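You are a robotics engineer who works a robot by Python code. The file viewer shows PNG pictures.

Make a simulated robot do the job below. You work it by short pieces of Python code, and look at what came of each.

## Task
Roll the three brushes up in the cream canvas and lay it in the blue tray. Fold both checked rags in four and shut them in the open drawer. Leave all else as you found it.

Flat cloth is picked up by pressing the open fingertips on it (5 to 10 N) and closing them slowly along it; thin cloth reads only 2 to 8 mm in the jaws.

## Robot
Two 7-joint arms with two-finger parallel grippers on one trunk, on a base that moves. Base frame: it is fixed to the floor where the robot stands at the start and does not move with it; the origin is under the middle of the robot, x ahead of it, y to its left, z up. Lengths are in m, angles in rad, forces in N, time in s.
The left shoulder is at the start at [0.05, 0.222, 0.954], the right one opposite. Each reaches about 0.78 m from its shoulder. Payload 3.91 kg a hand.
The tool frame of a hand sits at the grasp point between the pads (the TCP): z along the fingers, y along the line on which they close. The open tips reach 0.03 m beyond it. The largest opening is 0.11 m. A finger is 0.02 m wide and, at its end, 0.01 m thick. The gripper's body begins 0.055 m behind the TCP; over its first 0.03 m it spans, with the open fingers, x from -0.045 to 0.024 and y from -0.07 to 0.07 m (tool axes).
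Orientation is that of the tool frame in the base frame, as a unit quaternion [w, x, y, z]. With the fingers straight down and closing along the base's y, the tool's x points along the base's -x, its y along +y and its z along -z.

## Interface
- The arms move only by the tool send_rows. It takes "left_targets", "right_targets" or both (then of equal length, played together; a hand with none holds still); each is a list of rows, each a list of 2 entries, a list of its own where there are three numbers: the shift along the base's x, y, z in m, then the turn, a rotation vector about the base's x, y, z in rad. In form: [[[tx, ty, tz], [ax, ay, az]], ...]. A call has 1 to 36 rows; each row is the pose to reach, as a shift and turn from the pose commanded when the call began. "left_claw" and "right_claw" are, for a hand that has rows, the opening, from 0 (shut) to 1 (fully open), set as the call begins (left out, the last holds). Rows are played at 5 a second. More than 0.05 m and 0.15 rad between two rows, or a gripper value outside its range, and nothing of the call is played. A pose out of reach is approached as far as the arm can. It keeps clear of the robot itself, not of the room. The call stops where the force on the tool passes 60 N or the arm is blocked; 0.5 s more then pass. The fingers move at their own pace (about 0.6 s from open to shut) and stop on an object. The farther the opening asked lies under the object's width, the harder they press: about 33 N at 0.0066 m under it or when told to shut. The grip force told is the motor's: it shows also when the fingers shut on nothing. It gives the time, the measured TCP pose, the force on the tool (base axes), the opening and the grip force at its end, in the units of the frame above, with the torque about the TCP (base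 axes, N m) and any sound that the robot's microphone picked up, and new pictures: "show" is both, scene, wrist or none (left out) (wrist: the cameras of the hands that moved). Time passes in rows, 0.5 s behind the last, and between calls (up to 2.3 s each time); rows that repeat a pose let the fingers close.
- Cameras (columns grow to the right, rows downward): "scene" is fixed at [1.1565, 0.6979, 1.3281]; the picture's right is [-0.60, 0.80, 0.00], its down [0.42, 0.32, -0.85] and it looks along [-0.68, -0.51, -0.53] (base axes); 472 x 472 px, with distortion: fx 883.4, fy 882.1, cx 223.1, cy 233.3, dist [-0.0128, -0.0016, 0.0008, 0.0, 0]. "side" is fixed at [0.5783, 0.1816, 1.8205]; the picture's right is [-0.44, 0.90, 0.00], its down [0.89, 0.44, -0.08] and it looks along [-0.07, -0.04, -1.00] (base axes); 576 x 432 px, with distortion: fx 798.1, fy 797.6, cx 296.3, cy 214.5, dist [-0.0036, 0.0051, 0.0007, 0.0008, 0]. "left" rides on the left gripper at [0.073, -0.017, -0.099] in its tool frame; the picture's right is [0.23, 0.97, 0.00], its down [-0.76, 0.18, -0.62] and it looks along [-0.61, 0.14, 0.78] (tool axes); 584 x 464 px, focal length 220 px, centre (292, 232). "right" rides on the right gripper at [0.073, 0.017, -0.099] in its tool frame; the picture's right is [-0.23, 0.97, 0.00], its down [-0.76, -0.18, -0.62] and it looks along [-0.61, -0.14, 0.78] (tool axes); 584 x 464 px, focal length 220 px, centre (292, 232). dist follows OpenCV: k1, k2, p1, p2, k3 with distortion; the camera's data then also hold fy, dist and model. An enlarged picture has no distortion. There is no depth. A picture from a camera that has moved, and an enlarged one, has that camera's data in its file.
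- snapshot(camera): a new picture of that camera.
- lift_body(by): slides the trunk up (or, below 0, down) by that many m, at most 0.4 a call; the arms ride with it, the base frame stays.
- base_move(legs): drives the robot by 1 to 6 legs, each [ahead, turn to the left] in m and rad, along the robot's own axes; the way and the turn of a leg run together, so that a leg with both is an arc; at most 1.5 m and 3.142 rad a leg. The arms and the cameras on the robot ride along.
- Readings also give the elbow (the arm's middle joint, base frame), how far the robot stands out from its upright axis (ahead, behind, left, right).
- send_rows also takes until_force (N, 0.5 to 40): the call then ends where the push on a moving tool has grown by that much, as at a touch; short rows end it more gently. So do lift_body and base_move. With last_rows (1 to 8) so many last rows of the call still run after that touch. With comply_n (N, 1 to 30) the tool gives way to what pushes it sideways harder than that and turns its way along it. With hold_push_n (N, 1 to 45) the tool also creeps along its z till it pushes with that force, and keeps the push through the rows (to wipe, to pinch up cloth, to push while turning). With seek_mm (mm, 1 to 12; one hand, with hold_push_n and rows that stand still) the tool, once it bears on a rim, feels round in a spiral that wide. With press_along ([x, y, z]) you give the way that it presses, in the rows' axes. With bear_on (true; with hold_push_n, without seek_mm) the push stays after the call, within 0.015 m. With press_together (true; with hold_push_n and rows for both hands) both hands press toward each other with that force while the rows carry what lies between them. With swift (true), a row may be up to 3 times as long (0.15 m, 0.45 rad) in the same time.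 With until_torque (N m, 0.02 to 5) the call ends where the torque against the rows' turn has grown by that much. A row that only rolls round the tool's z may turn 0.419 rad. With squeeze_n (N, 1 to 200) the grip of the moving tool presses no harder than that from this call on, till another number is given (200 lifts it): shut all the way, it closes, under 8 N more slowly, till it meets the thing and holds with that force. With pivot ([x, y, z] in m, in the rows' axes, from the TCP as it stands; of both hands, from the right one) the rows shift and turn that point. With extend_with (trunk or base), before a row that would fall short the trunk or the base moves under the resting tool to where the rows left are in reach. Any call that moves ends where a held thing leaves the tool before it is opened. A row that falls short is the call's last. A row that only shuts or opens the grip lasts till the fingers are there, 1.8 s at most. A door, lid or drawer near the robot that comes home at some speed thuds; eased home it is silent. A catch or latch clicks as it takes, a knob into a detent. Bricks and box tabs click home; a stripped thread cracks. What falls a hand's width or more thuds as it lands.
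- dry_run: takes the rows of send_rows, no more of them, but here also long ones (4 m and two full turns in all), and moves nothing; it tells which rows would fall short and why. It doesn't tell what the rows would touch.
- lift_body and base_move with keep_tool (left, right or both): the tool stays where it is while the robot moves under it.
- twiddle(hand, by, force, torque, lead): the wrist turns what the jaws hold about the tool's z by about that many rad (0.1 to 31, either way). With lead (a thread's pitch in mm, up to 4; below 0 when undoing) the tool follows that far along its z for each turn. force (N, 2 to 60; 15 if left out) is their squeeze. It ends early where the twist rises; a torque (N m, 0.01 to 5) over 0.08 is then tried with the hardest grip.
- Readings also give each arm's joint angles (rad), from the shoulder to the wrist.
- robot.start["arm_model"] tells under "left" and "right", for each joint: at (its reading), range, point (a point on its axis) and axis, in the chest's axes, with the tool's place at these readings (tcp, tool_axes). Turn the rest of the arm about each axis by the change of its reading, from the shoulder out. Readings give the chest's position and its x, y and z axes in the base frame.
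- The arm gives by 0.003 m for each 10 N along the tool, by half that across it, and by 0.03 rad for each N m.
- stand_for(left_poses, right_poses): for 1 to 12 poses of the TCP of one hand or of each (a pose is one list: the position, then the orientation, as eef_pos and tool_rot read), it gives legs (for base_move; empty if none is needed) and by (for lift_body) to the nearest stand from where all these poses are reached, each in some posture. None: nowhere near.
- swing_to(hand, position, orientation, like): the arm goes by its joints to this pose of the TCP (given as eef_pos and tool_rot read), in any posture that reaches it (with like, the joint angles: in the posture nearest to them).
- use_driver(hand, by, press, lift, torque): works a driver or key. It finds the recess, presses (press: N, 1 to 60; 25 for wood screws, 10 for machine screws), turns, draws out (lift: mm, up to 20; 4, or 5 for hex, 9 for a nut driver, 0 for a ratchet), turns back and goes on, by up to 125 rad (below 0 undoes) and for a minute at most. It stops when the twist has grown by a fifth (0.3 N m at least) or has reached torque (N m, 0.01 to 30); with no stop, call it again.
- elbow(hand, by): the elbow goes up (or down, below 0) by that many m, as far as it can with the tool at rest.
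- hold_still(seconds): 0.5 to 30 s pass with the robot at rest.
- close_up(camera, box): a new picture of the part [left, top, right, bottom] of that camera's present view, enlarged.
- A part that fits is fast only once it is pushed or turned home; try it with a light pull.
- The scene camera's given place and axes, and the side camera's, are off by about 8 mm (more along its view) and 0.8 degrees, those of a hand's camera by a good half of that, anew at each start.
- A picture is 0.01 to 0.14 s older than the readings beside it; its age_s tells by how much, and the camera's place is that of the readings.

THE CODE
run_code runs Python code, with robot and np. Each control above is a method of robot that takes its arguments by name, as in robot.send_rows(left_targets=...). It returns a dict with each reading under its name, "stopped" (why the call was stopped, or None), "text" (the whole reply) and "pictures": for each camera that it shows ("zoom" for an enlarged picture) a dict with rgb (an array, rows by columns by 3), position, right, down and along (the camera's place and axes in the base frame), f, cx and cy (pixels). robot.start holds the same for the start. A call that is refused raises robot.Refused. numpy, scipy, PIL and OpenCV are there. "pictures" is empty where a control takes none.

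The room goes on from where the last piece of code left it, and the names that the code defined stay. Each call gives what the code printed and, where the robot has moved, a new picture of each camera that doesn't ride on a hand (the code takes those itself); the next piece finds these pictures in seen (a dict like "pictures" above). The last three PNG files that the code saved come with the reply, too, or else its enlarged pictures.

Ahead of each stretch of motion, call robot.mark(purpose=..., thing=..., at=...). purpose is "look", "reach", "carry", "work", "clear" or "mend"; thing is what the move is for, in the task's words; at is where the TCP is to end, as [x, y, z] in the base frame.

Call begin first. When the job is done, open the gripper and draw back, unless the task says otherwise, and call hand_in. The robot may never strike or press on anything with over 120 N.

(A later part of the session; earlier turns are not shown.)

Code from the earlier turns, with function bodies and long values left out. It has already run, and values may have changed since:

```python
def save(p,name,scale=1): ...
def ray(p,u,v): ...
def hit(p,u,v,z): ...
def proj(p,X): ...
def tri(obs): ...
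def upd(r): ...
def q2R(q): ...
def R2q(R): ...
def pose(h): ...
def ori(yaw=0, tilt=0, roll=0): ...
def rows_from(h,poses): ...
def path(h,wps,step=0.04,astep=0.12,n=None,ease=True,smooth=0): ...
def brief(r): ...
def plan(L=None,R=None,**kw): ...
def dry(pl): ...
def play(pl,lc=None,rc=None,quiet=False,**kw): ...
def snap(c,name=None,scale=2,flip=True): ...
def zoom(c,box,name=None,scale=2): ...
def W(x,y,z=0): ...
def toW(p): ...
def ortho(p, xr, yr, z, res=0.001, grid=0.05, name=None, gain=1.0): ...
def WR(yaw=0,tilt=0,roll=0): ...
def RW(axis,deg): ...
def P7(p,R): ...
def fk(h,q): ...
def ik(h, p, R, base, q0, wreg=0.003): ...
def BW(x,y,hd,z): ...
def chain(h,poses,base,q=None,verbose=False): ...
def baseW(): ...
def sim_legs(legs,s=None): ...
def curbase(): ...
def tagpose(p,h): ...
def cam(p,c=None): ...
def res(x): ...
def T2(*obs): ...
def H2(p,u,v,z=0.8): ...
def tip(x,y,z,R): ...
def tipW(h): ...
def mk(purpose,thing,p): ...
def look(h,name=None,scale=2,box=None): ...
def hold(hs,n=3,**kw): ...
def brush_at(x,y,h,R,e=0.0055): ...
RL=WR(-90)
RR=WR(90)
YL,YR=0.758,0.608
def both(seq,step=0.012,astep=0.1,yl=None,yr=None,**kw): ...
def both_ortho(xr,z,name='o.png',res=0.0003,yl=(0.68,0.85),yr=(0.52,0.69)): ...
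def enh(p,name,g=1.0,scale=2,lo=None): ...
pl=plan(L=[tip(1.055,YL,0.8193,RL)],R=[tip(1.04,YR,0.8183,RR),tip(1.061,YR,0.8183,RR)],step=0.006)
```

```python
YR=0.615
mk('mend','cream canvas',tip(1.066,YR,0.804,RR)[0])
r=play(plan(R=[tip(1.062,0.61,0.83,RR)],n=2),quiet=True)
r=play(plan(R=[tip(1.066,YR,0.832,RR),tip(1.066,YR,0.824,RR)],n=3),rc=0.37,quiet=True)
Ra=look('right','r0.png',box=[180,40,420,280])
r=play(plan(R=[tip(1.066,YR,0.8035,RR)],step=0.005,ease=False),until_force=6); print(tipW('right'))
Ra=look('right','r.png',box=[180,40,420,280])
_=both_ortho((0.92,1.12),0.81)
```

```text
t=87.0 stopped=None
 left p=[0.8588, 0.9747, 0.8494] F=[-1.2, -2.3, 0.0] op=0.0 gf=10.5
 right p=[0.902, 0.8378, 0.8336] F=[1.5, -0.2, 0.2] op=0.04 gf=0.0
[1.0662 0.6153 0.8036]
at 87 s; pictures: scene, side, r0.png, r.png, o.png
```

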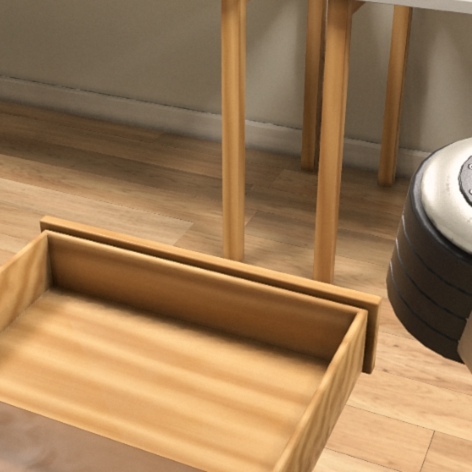

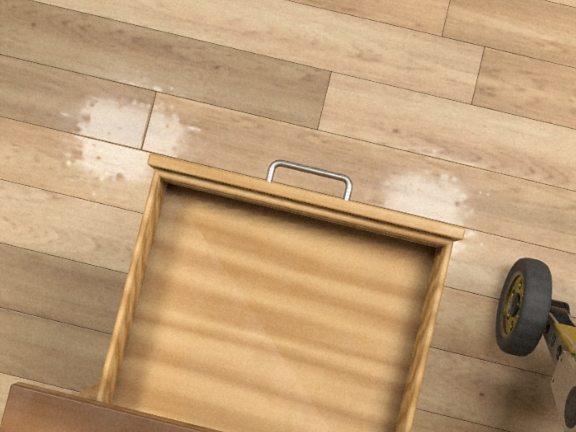

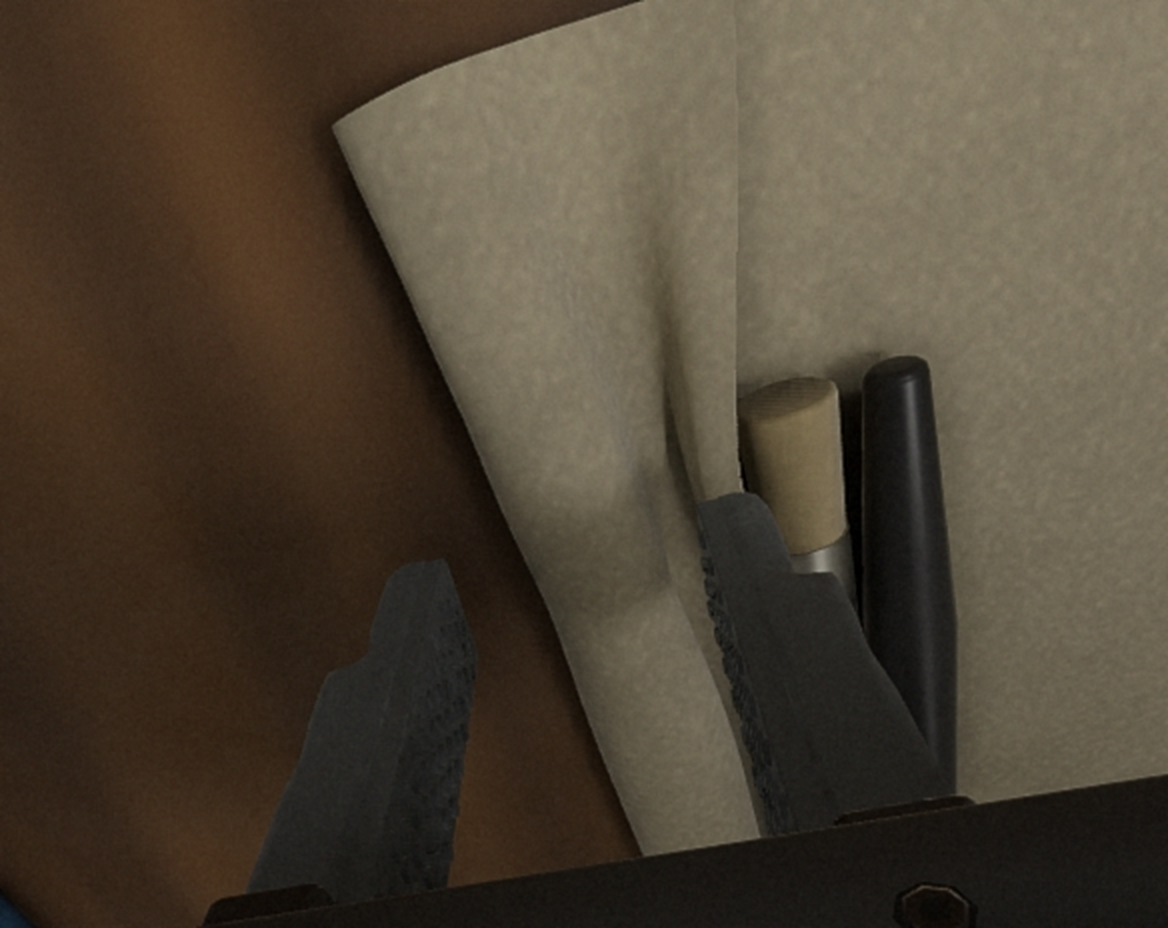

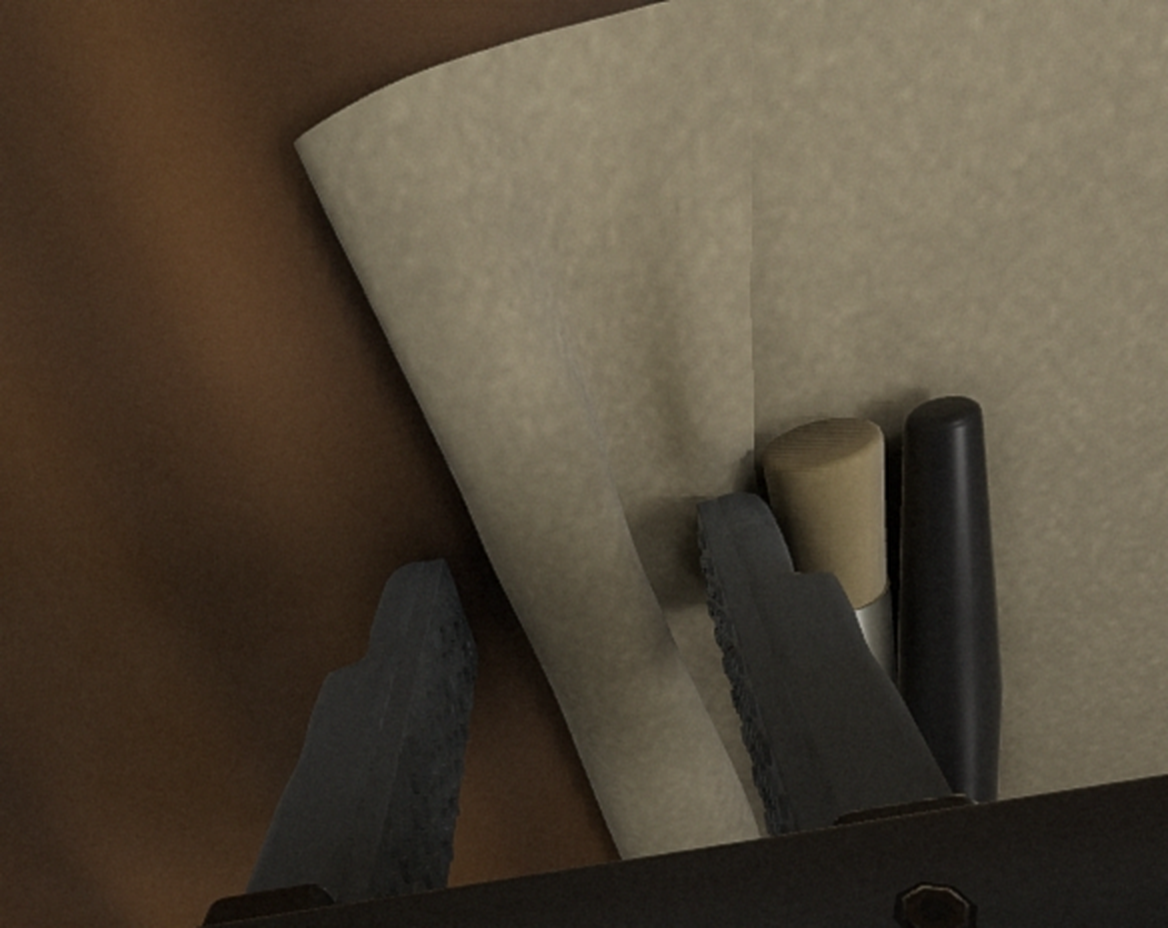

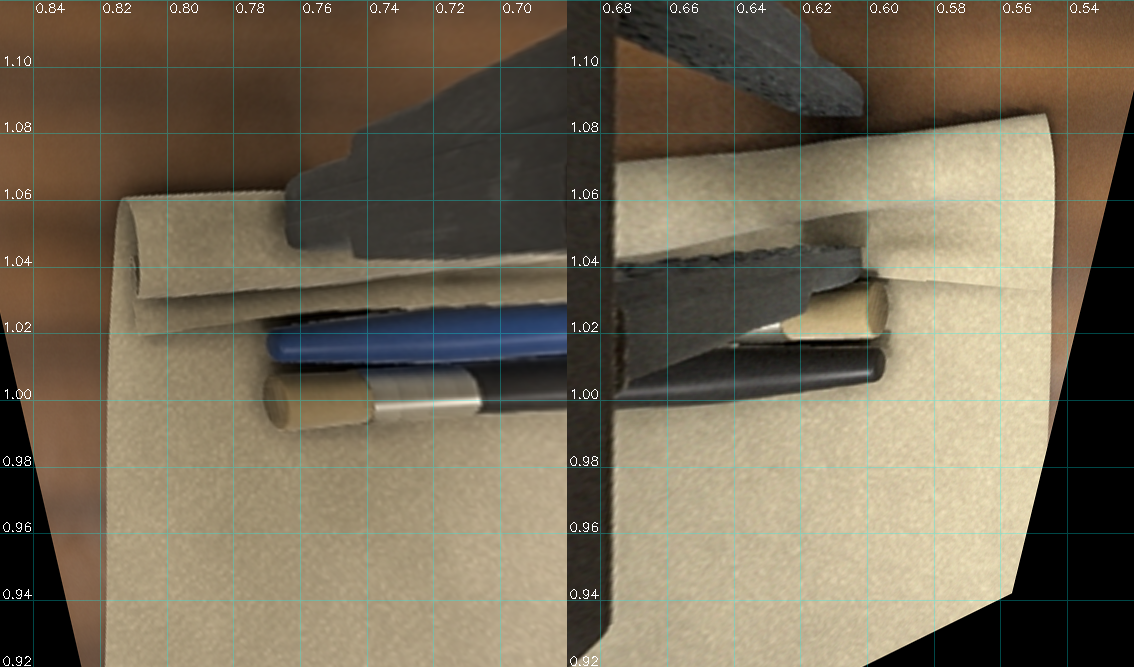

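```python
r=play({'right':[tip(1.0645,YR,0.8042,RR)]*4},rc=0,squeeze_n=20)
YL=0.752
r=play(plan(L=[tip(1.055,0.756,0.83,RL)],n=2),quiet=True)
r=play(plan(L=[tip(1.0545,YL,0.832,RL),tip(1.0545,YL,0.824,RL)],n=3),lc=0.37,quiet=True)
La=look('left','l.png',box=[180,40,420,280]);Ra=look('right','r.png',box=[180,40,420,280])
_=both_ortho((0.92,1.12),0.81)
```

```text
t=88.0 stopped=None
 left p=[0.8587, 0.9747, 0.8497] F=[-1.2, -2.1, 0.2] op=0.0 gf=11.0
 right p=[0.8992, 0.8365, 0.8344] F=[0.8, -0.6, 2.2] op=0.0187 gf=19.1
at 90 s; pictures: scene, side, l.png, r.png, o.png
```

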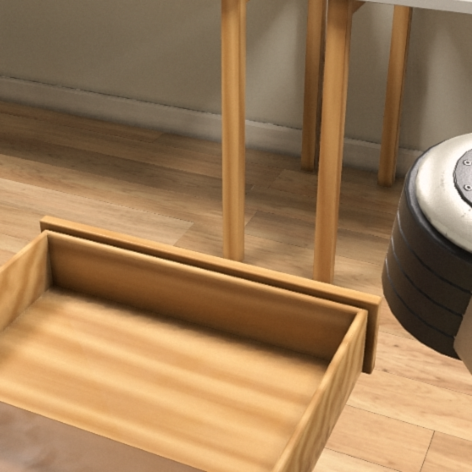

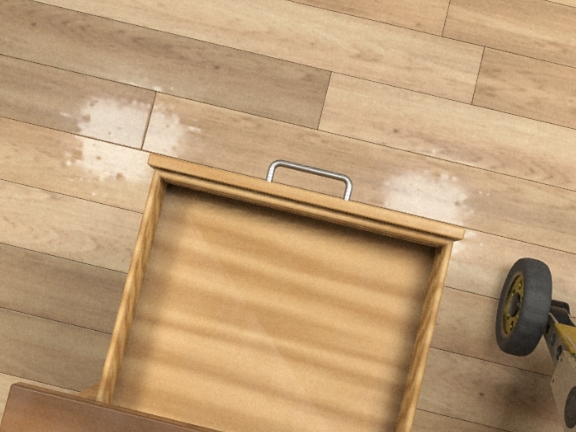

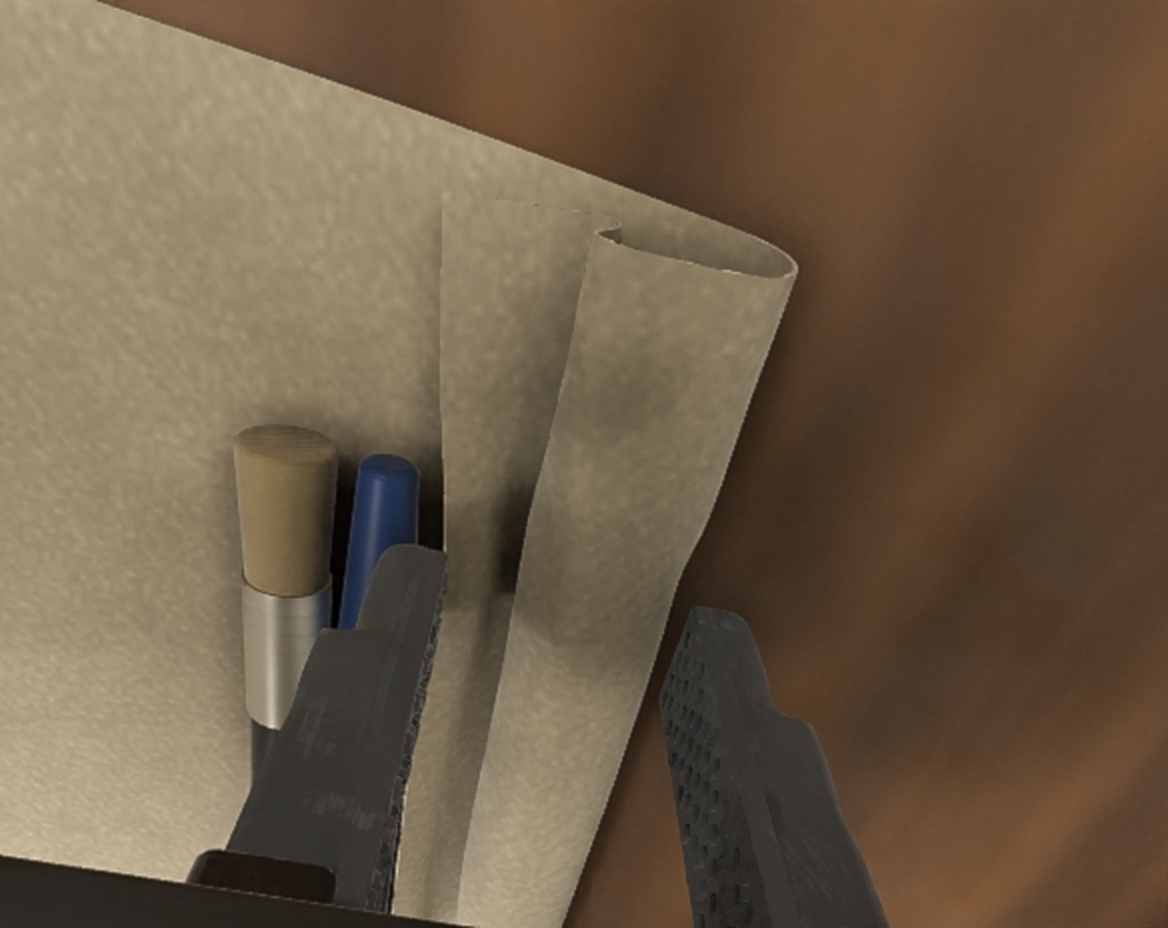

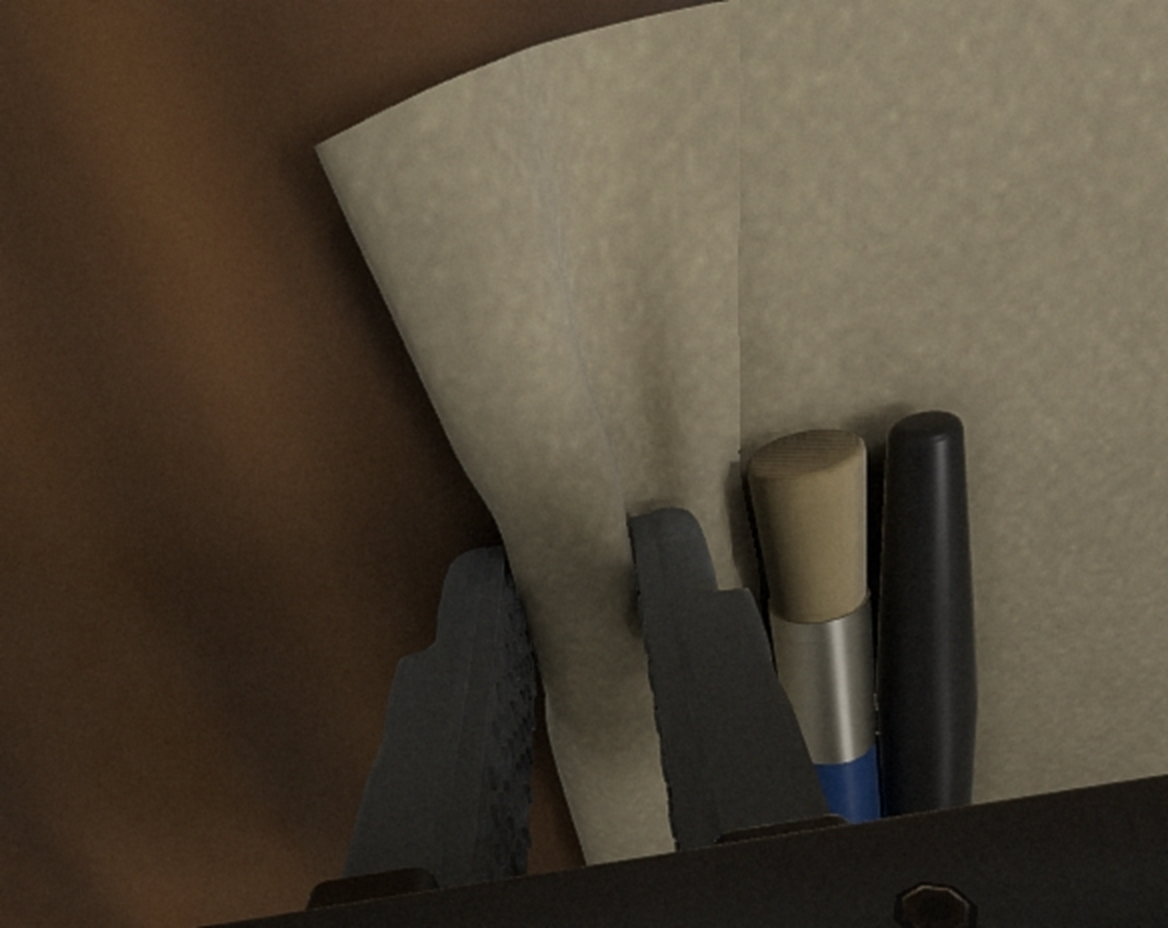

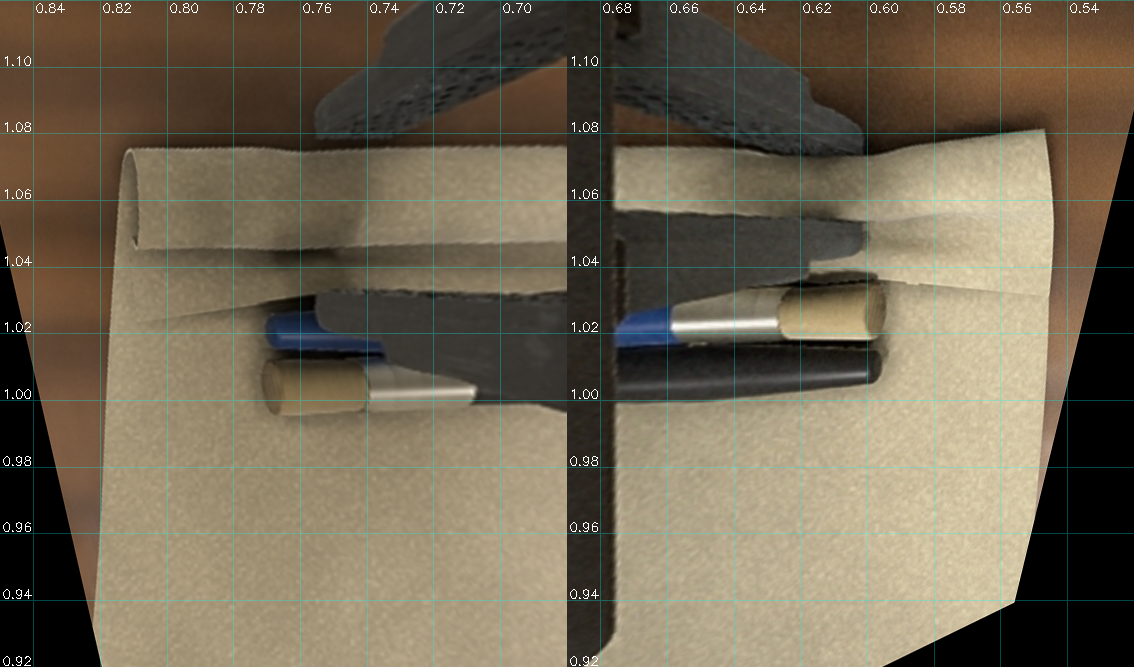

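```python
r=play(plan(L=[tip(1.0635,YL,0.8225,RL),tip(1.0635,YL,0.805,RL)],step=0.005,ease=False),until_force=6,quiet=True); print(r['stopped'],tipW('left'))
r=play({'left':[tip(1.0635,YL,0.805,RL)]*4},lc=0,squeeze_n=20)
La=look('left','l.png',box=[180,40,420,280])
_=both_ortho((0.86,1.12),0.81)
```

```text
None [1.0644 0.7522 0.8055]
t=92.5 stopped=None
 left p=[0.8687, 0.97, 0.8351] F=[-0.8, -1.1, -0.5] op=0.0187 gf=19.0
 right p=[0.8991, 0.8365, 0.8344] F=[0.6, -1.4, 2.1] op=0.0187 gf=19.7
at 93 s; pictures: scene, side, l.png, o.png
```

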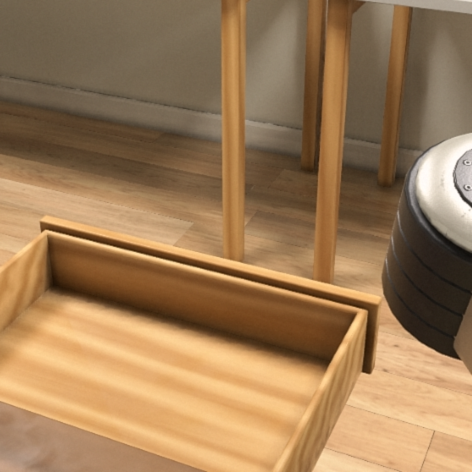

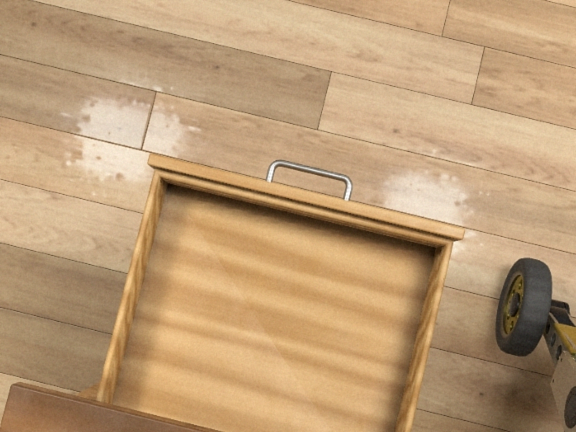

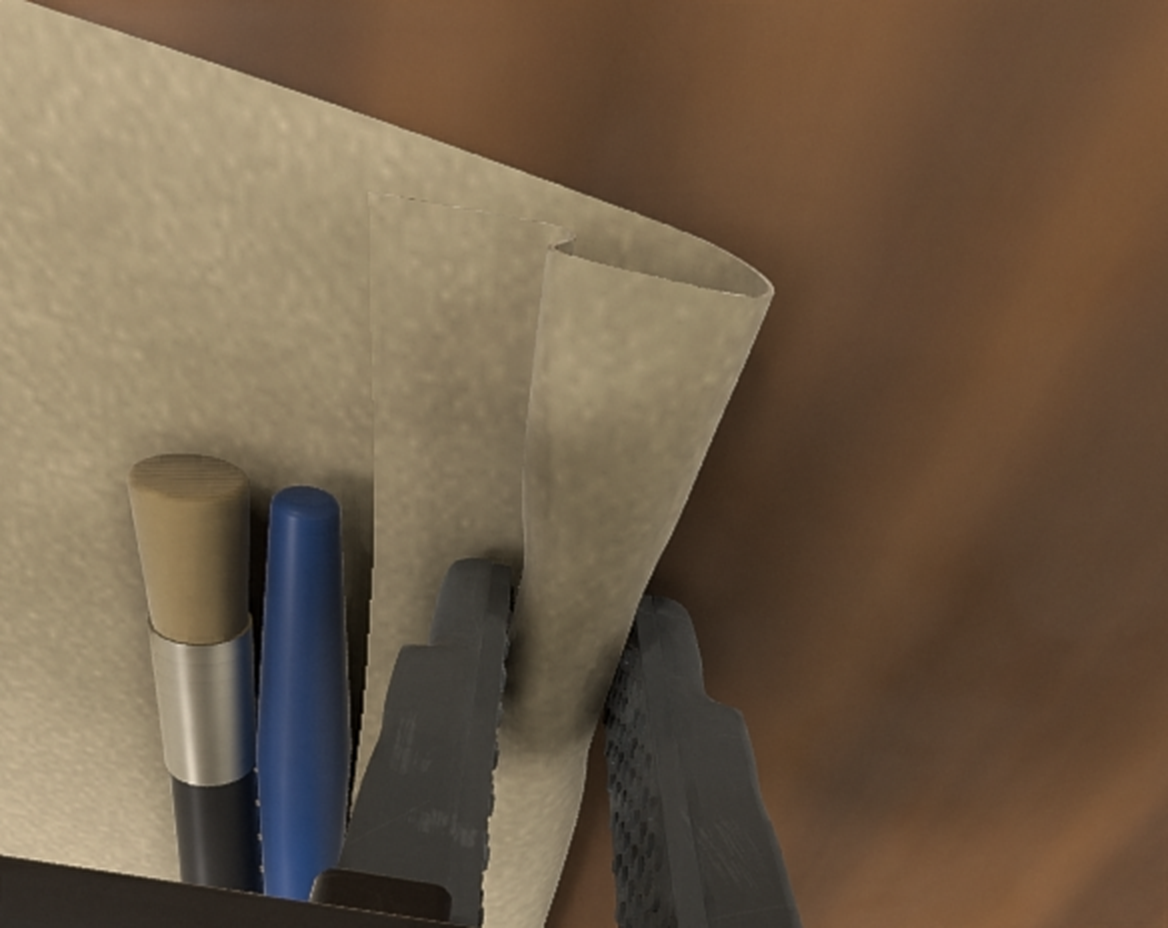

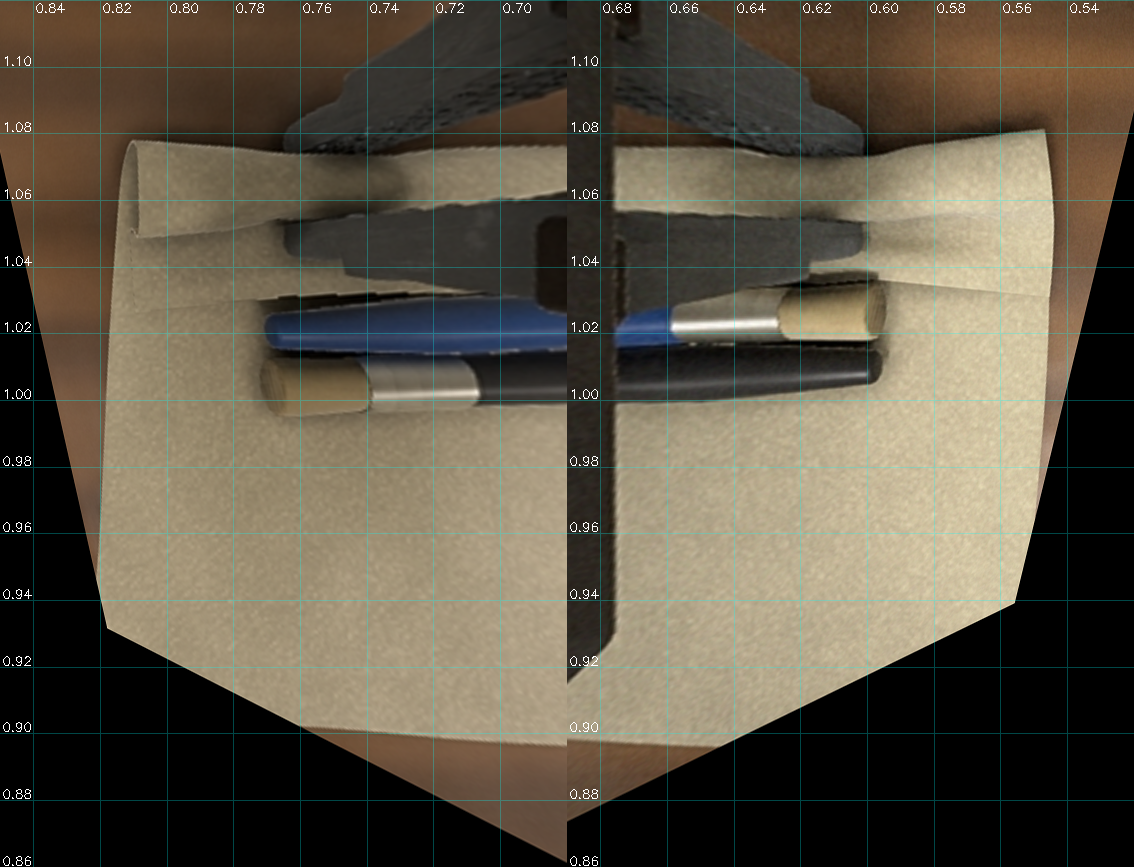

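```python
def core(seq,e=0.004,step=0.008,astep=0.1,dzl=0.0008,**kw):
    return plan(L=[brush_at(x,YL,z+dzl,RW('y',a)*RL,e) for x,z,a in seq],R=[brush_at(x,YR,z,RW('y',a)*RR,e) for x,z,a in seq],step=step,astep=astep,**kw)
pl=core([(1.059,0.826,0),(1.042,0.845,-8),(1.02,0.853,-20),(1.0,0.849,-36)],smooth=0.6)
mk('work','cream canvas',pl['left'][-1][0])
r=play(pl)
La=look('left','l.png',box=[160,40,420,290]);Ra=look('right','r.png',box=[180,40,440,290])
_=both_ortho((0.86,1.12),0.81)
```

```text
t=95.9 stopped=None
 left p=[0.7924, 0.9533, 0.8707] F=[-0.7, -0.1, -1.1] op=0.0187 gf=19.6
 right p=[0.8228, 0.8194, 0.8704] F=[0.1, 1.1, 2.2] op=0.0187 gf=19.5
at 96 s; pictures: scene, side, l.png, r.png, o.png
```

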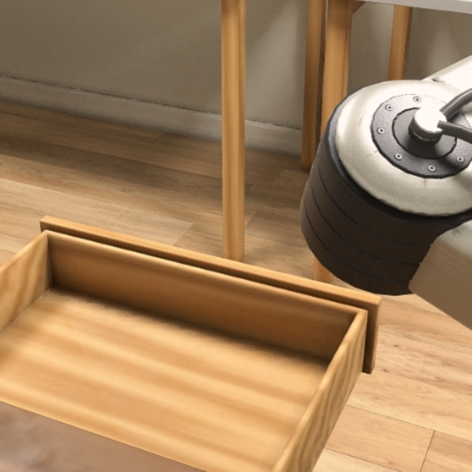

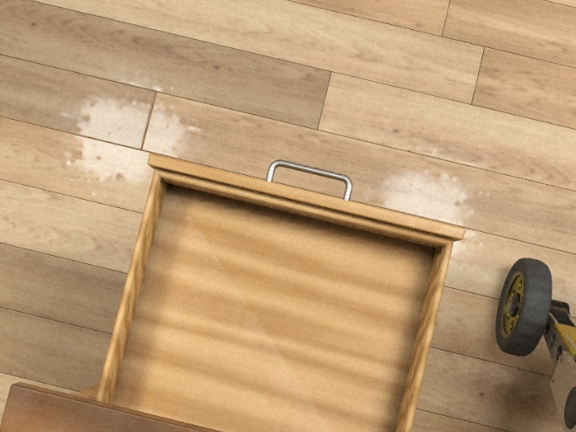

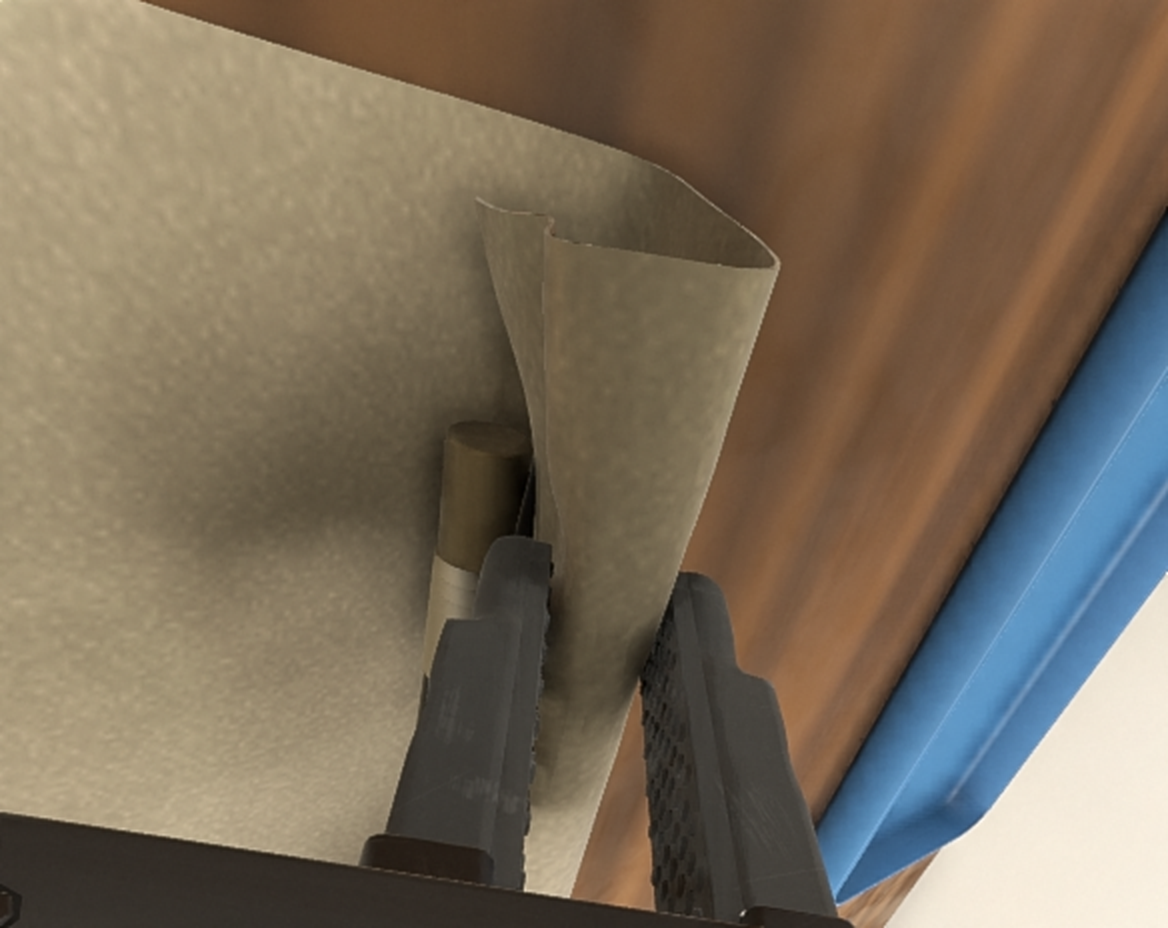

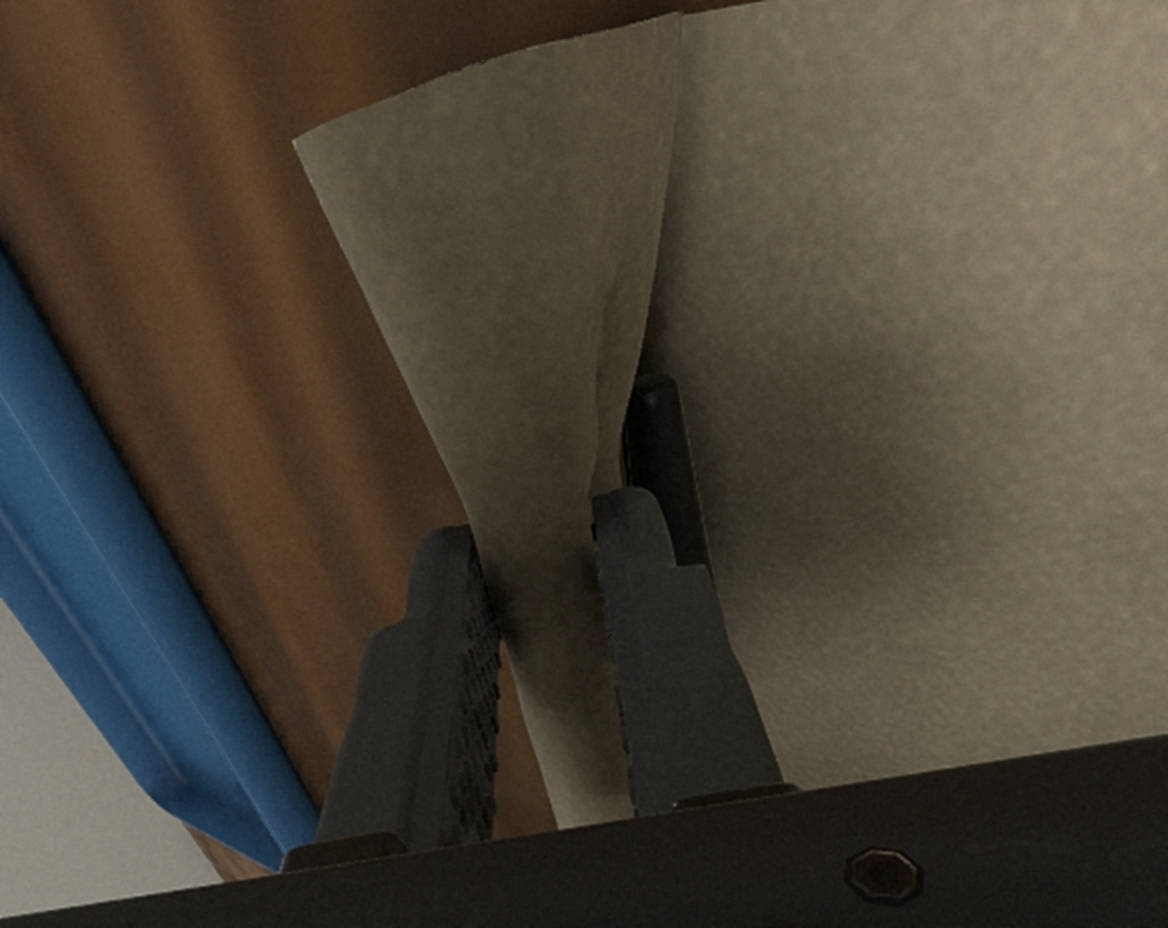

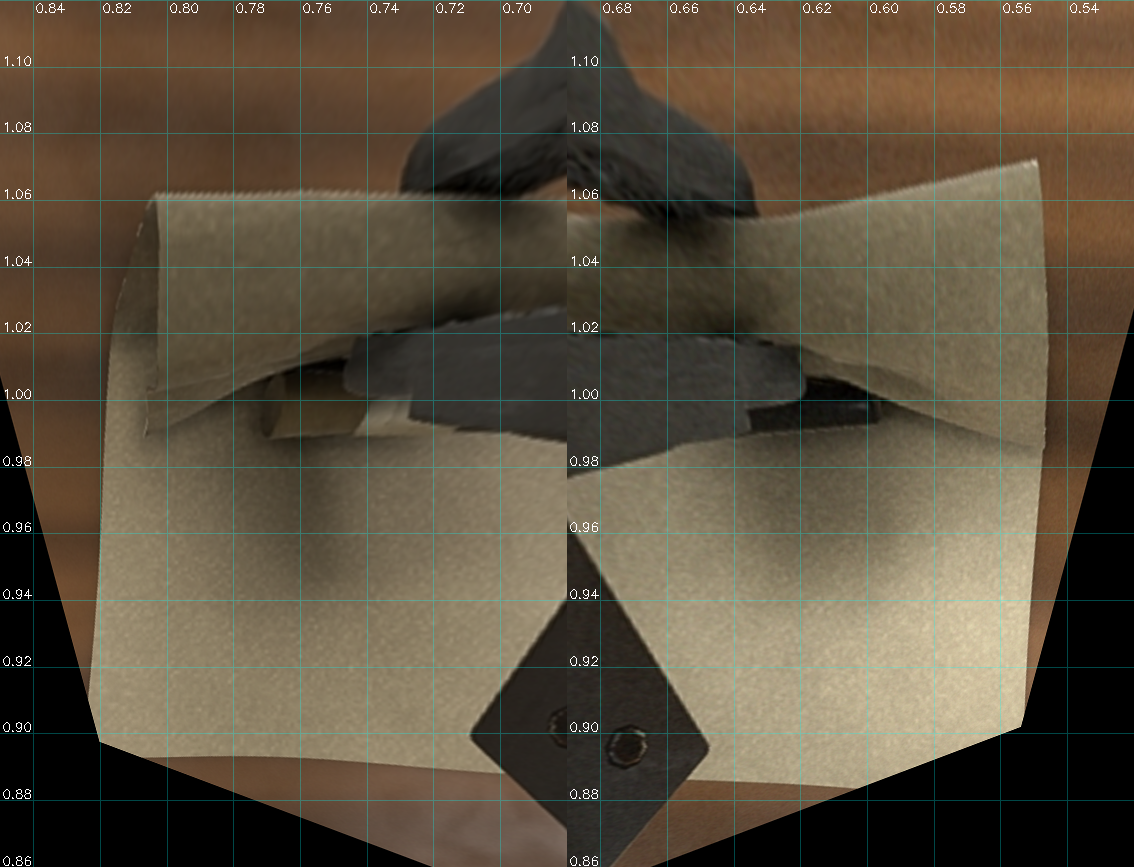

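```python
pl=core([(0.983,0.838,-48),(0.976,0.828,-54),(0.976,0.8195,-55)],smooth=0.6,step=0.007)
mk('work','cream canvas',pl['left'][-1][0])
r=play(pl)
La=look('left','l.png',box=[160,40,420,290]);Ra=look('right','r.png',box=[180,40,440,290])
_=both_ortho((0.86,1.12),0.812)
```

```text
t=98.0 stopped=None
 left p=[0.7627, 0.9461, 0.8355] F=[-0.6, -1.0, -1.6] op=0.0187 gf=19.1
 right p=[0.7939, 0.8124, 0.8342] F=[-2.2, 0.4, 2.8] op=0.0187 gf=19.4
at 98 s; pictures: scene, side, l.png, r.png, o.png
```

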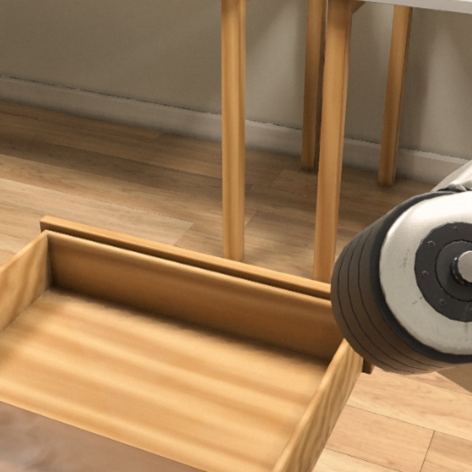

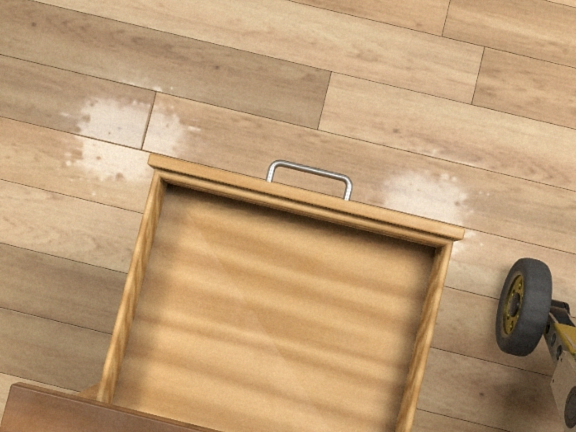

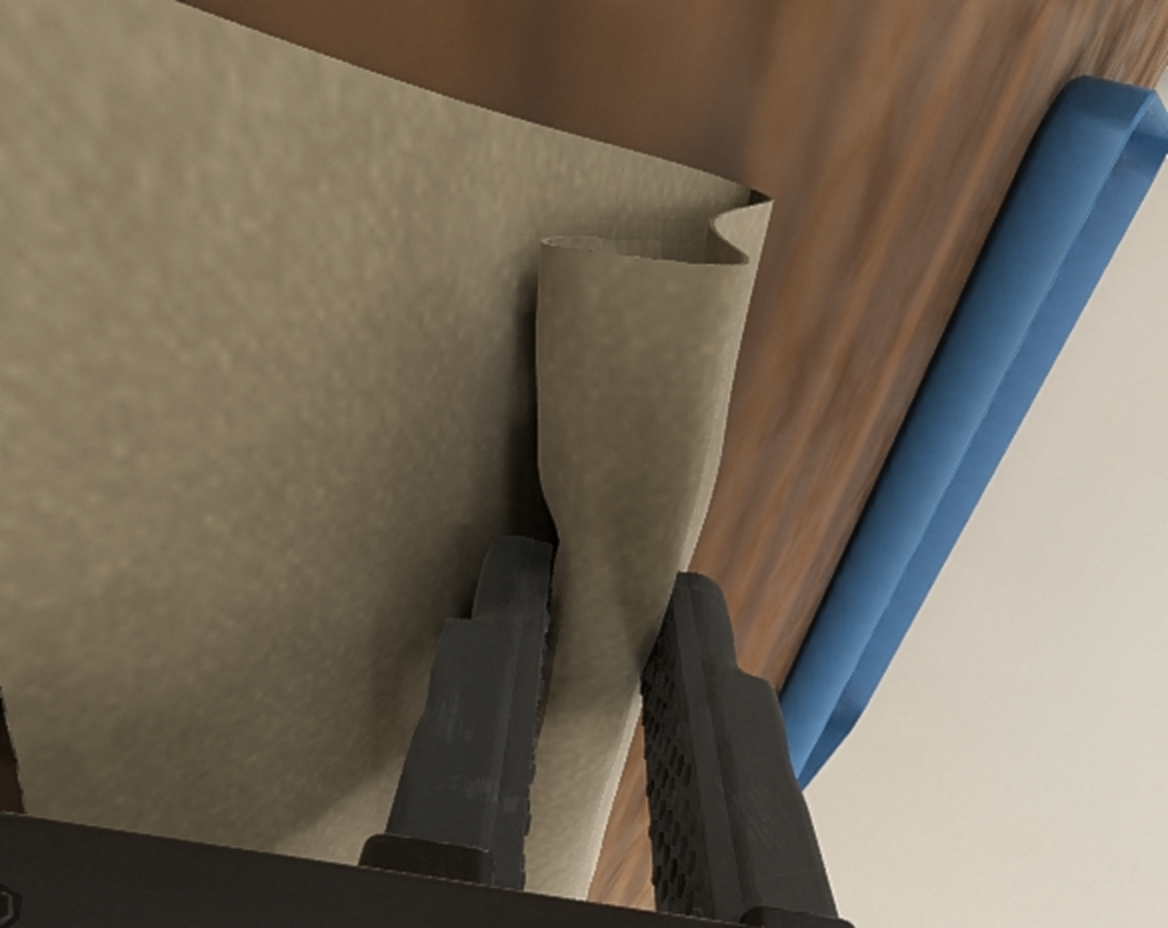

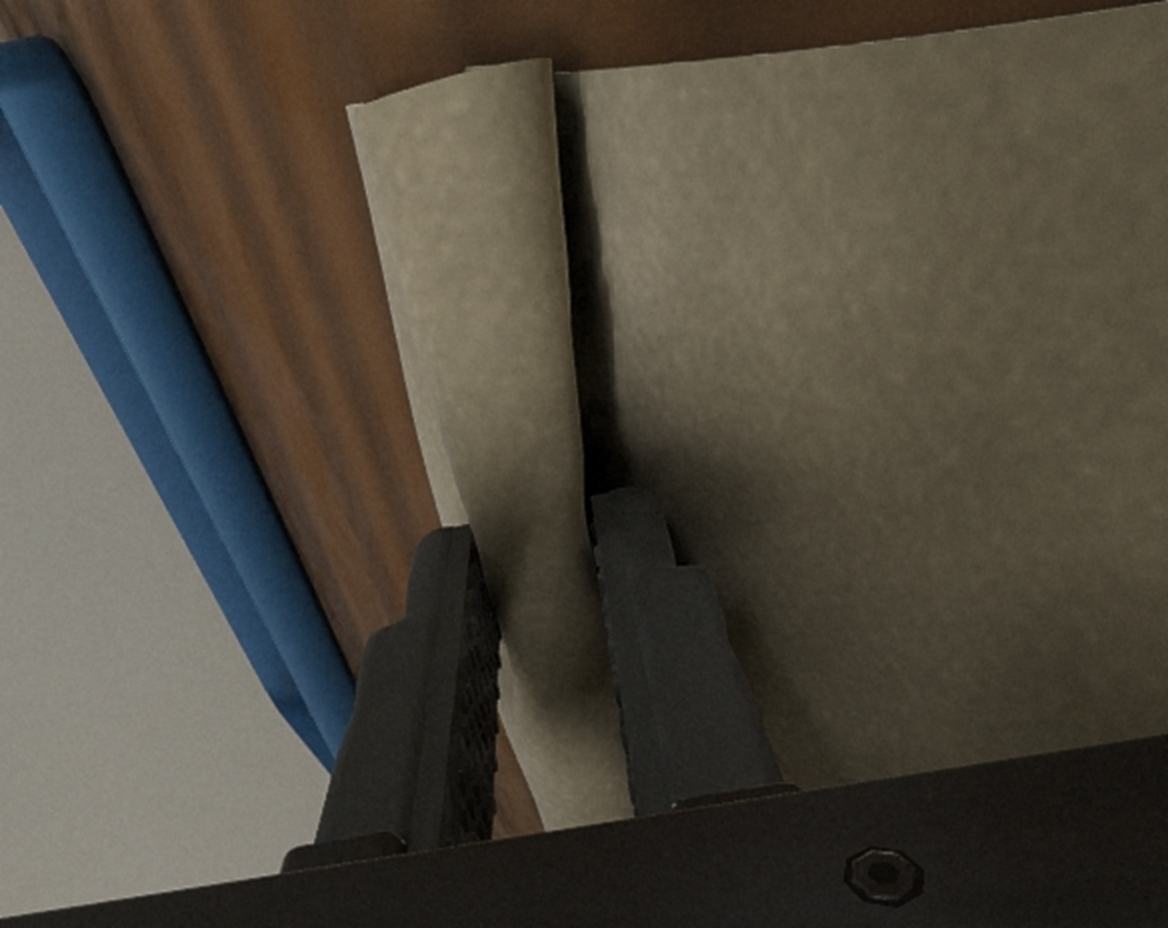

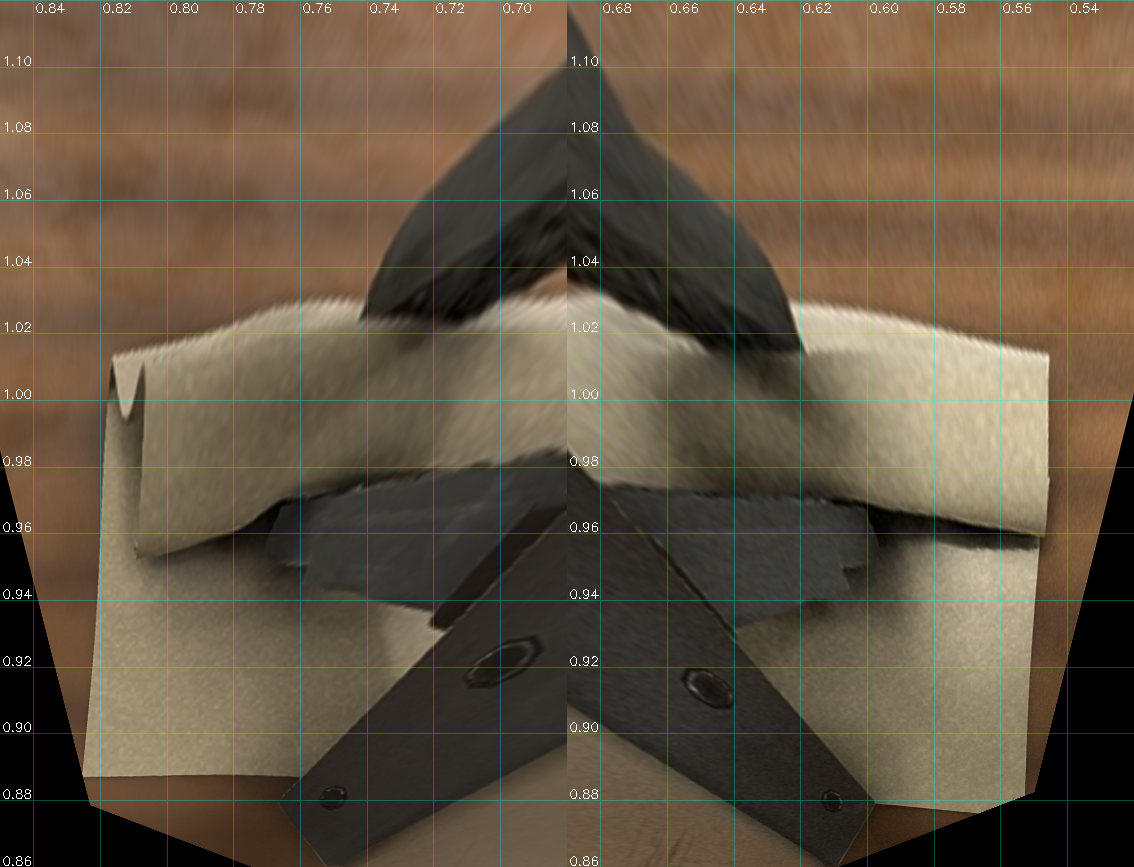

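```python
def back(h,d,dz=0):
    p,R=pose(h); return (p-d*R.apply([0,0,1])+[0,0,dz],R)
mk('work','cream canvas',tip(1.008,YR,0.82,RR)[0])
r=play({'right':[back('right',0.0,0.001),back('right',0.001,0.002)]},rc=0.235,quiet=True)
r=play(plan(R=[back('right',0.025,0.003),tip(0.975,YR,0.852,RW('y',-25)*RR),tip(1.006,YR,0.848,RR)],step=0.018,astep=0.13,smooth=0.5),quiet=True)
Ra=look('right','r.png',box=[180,40,440,290])
_=both_ortho((0.86,1.12),0.812)
```

```text
at 101 s; pictures: scene, side, r.png, o.png
```

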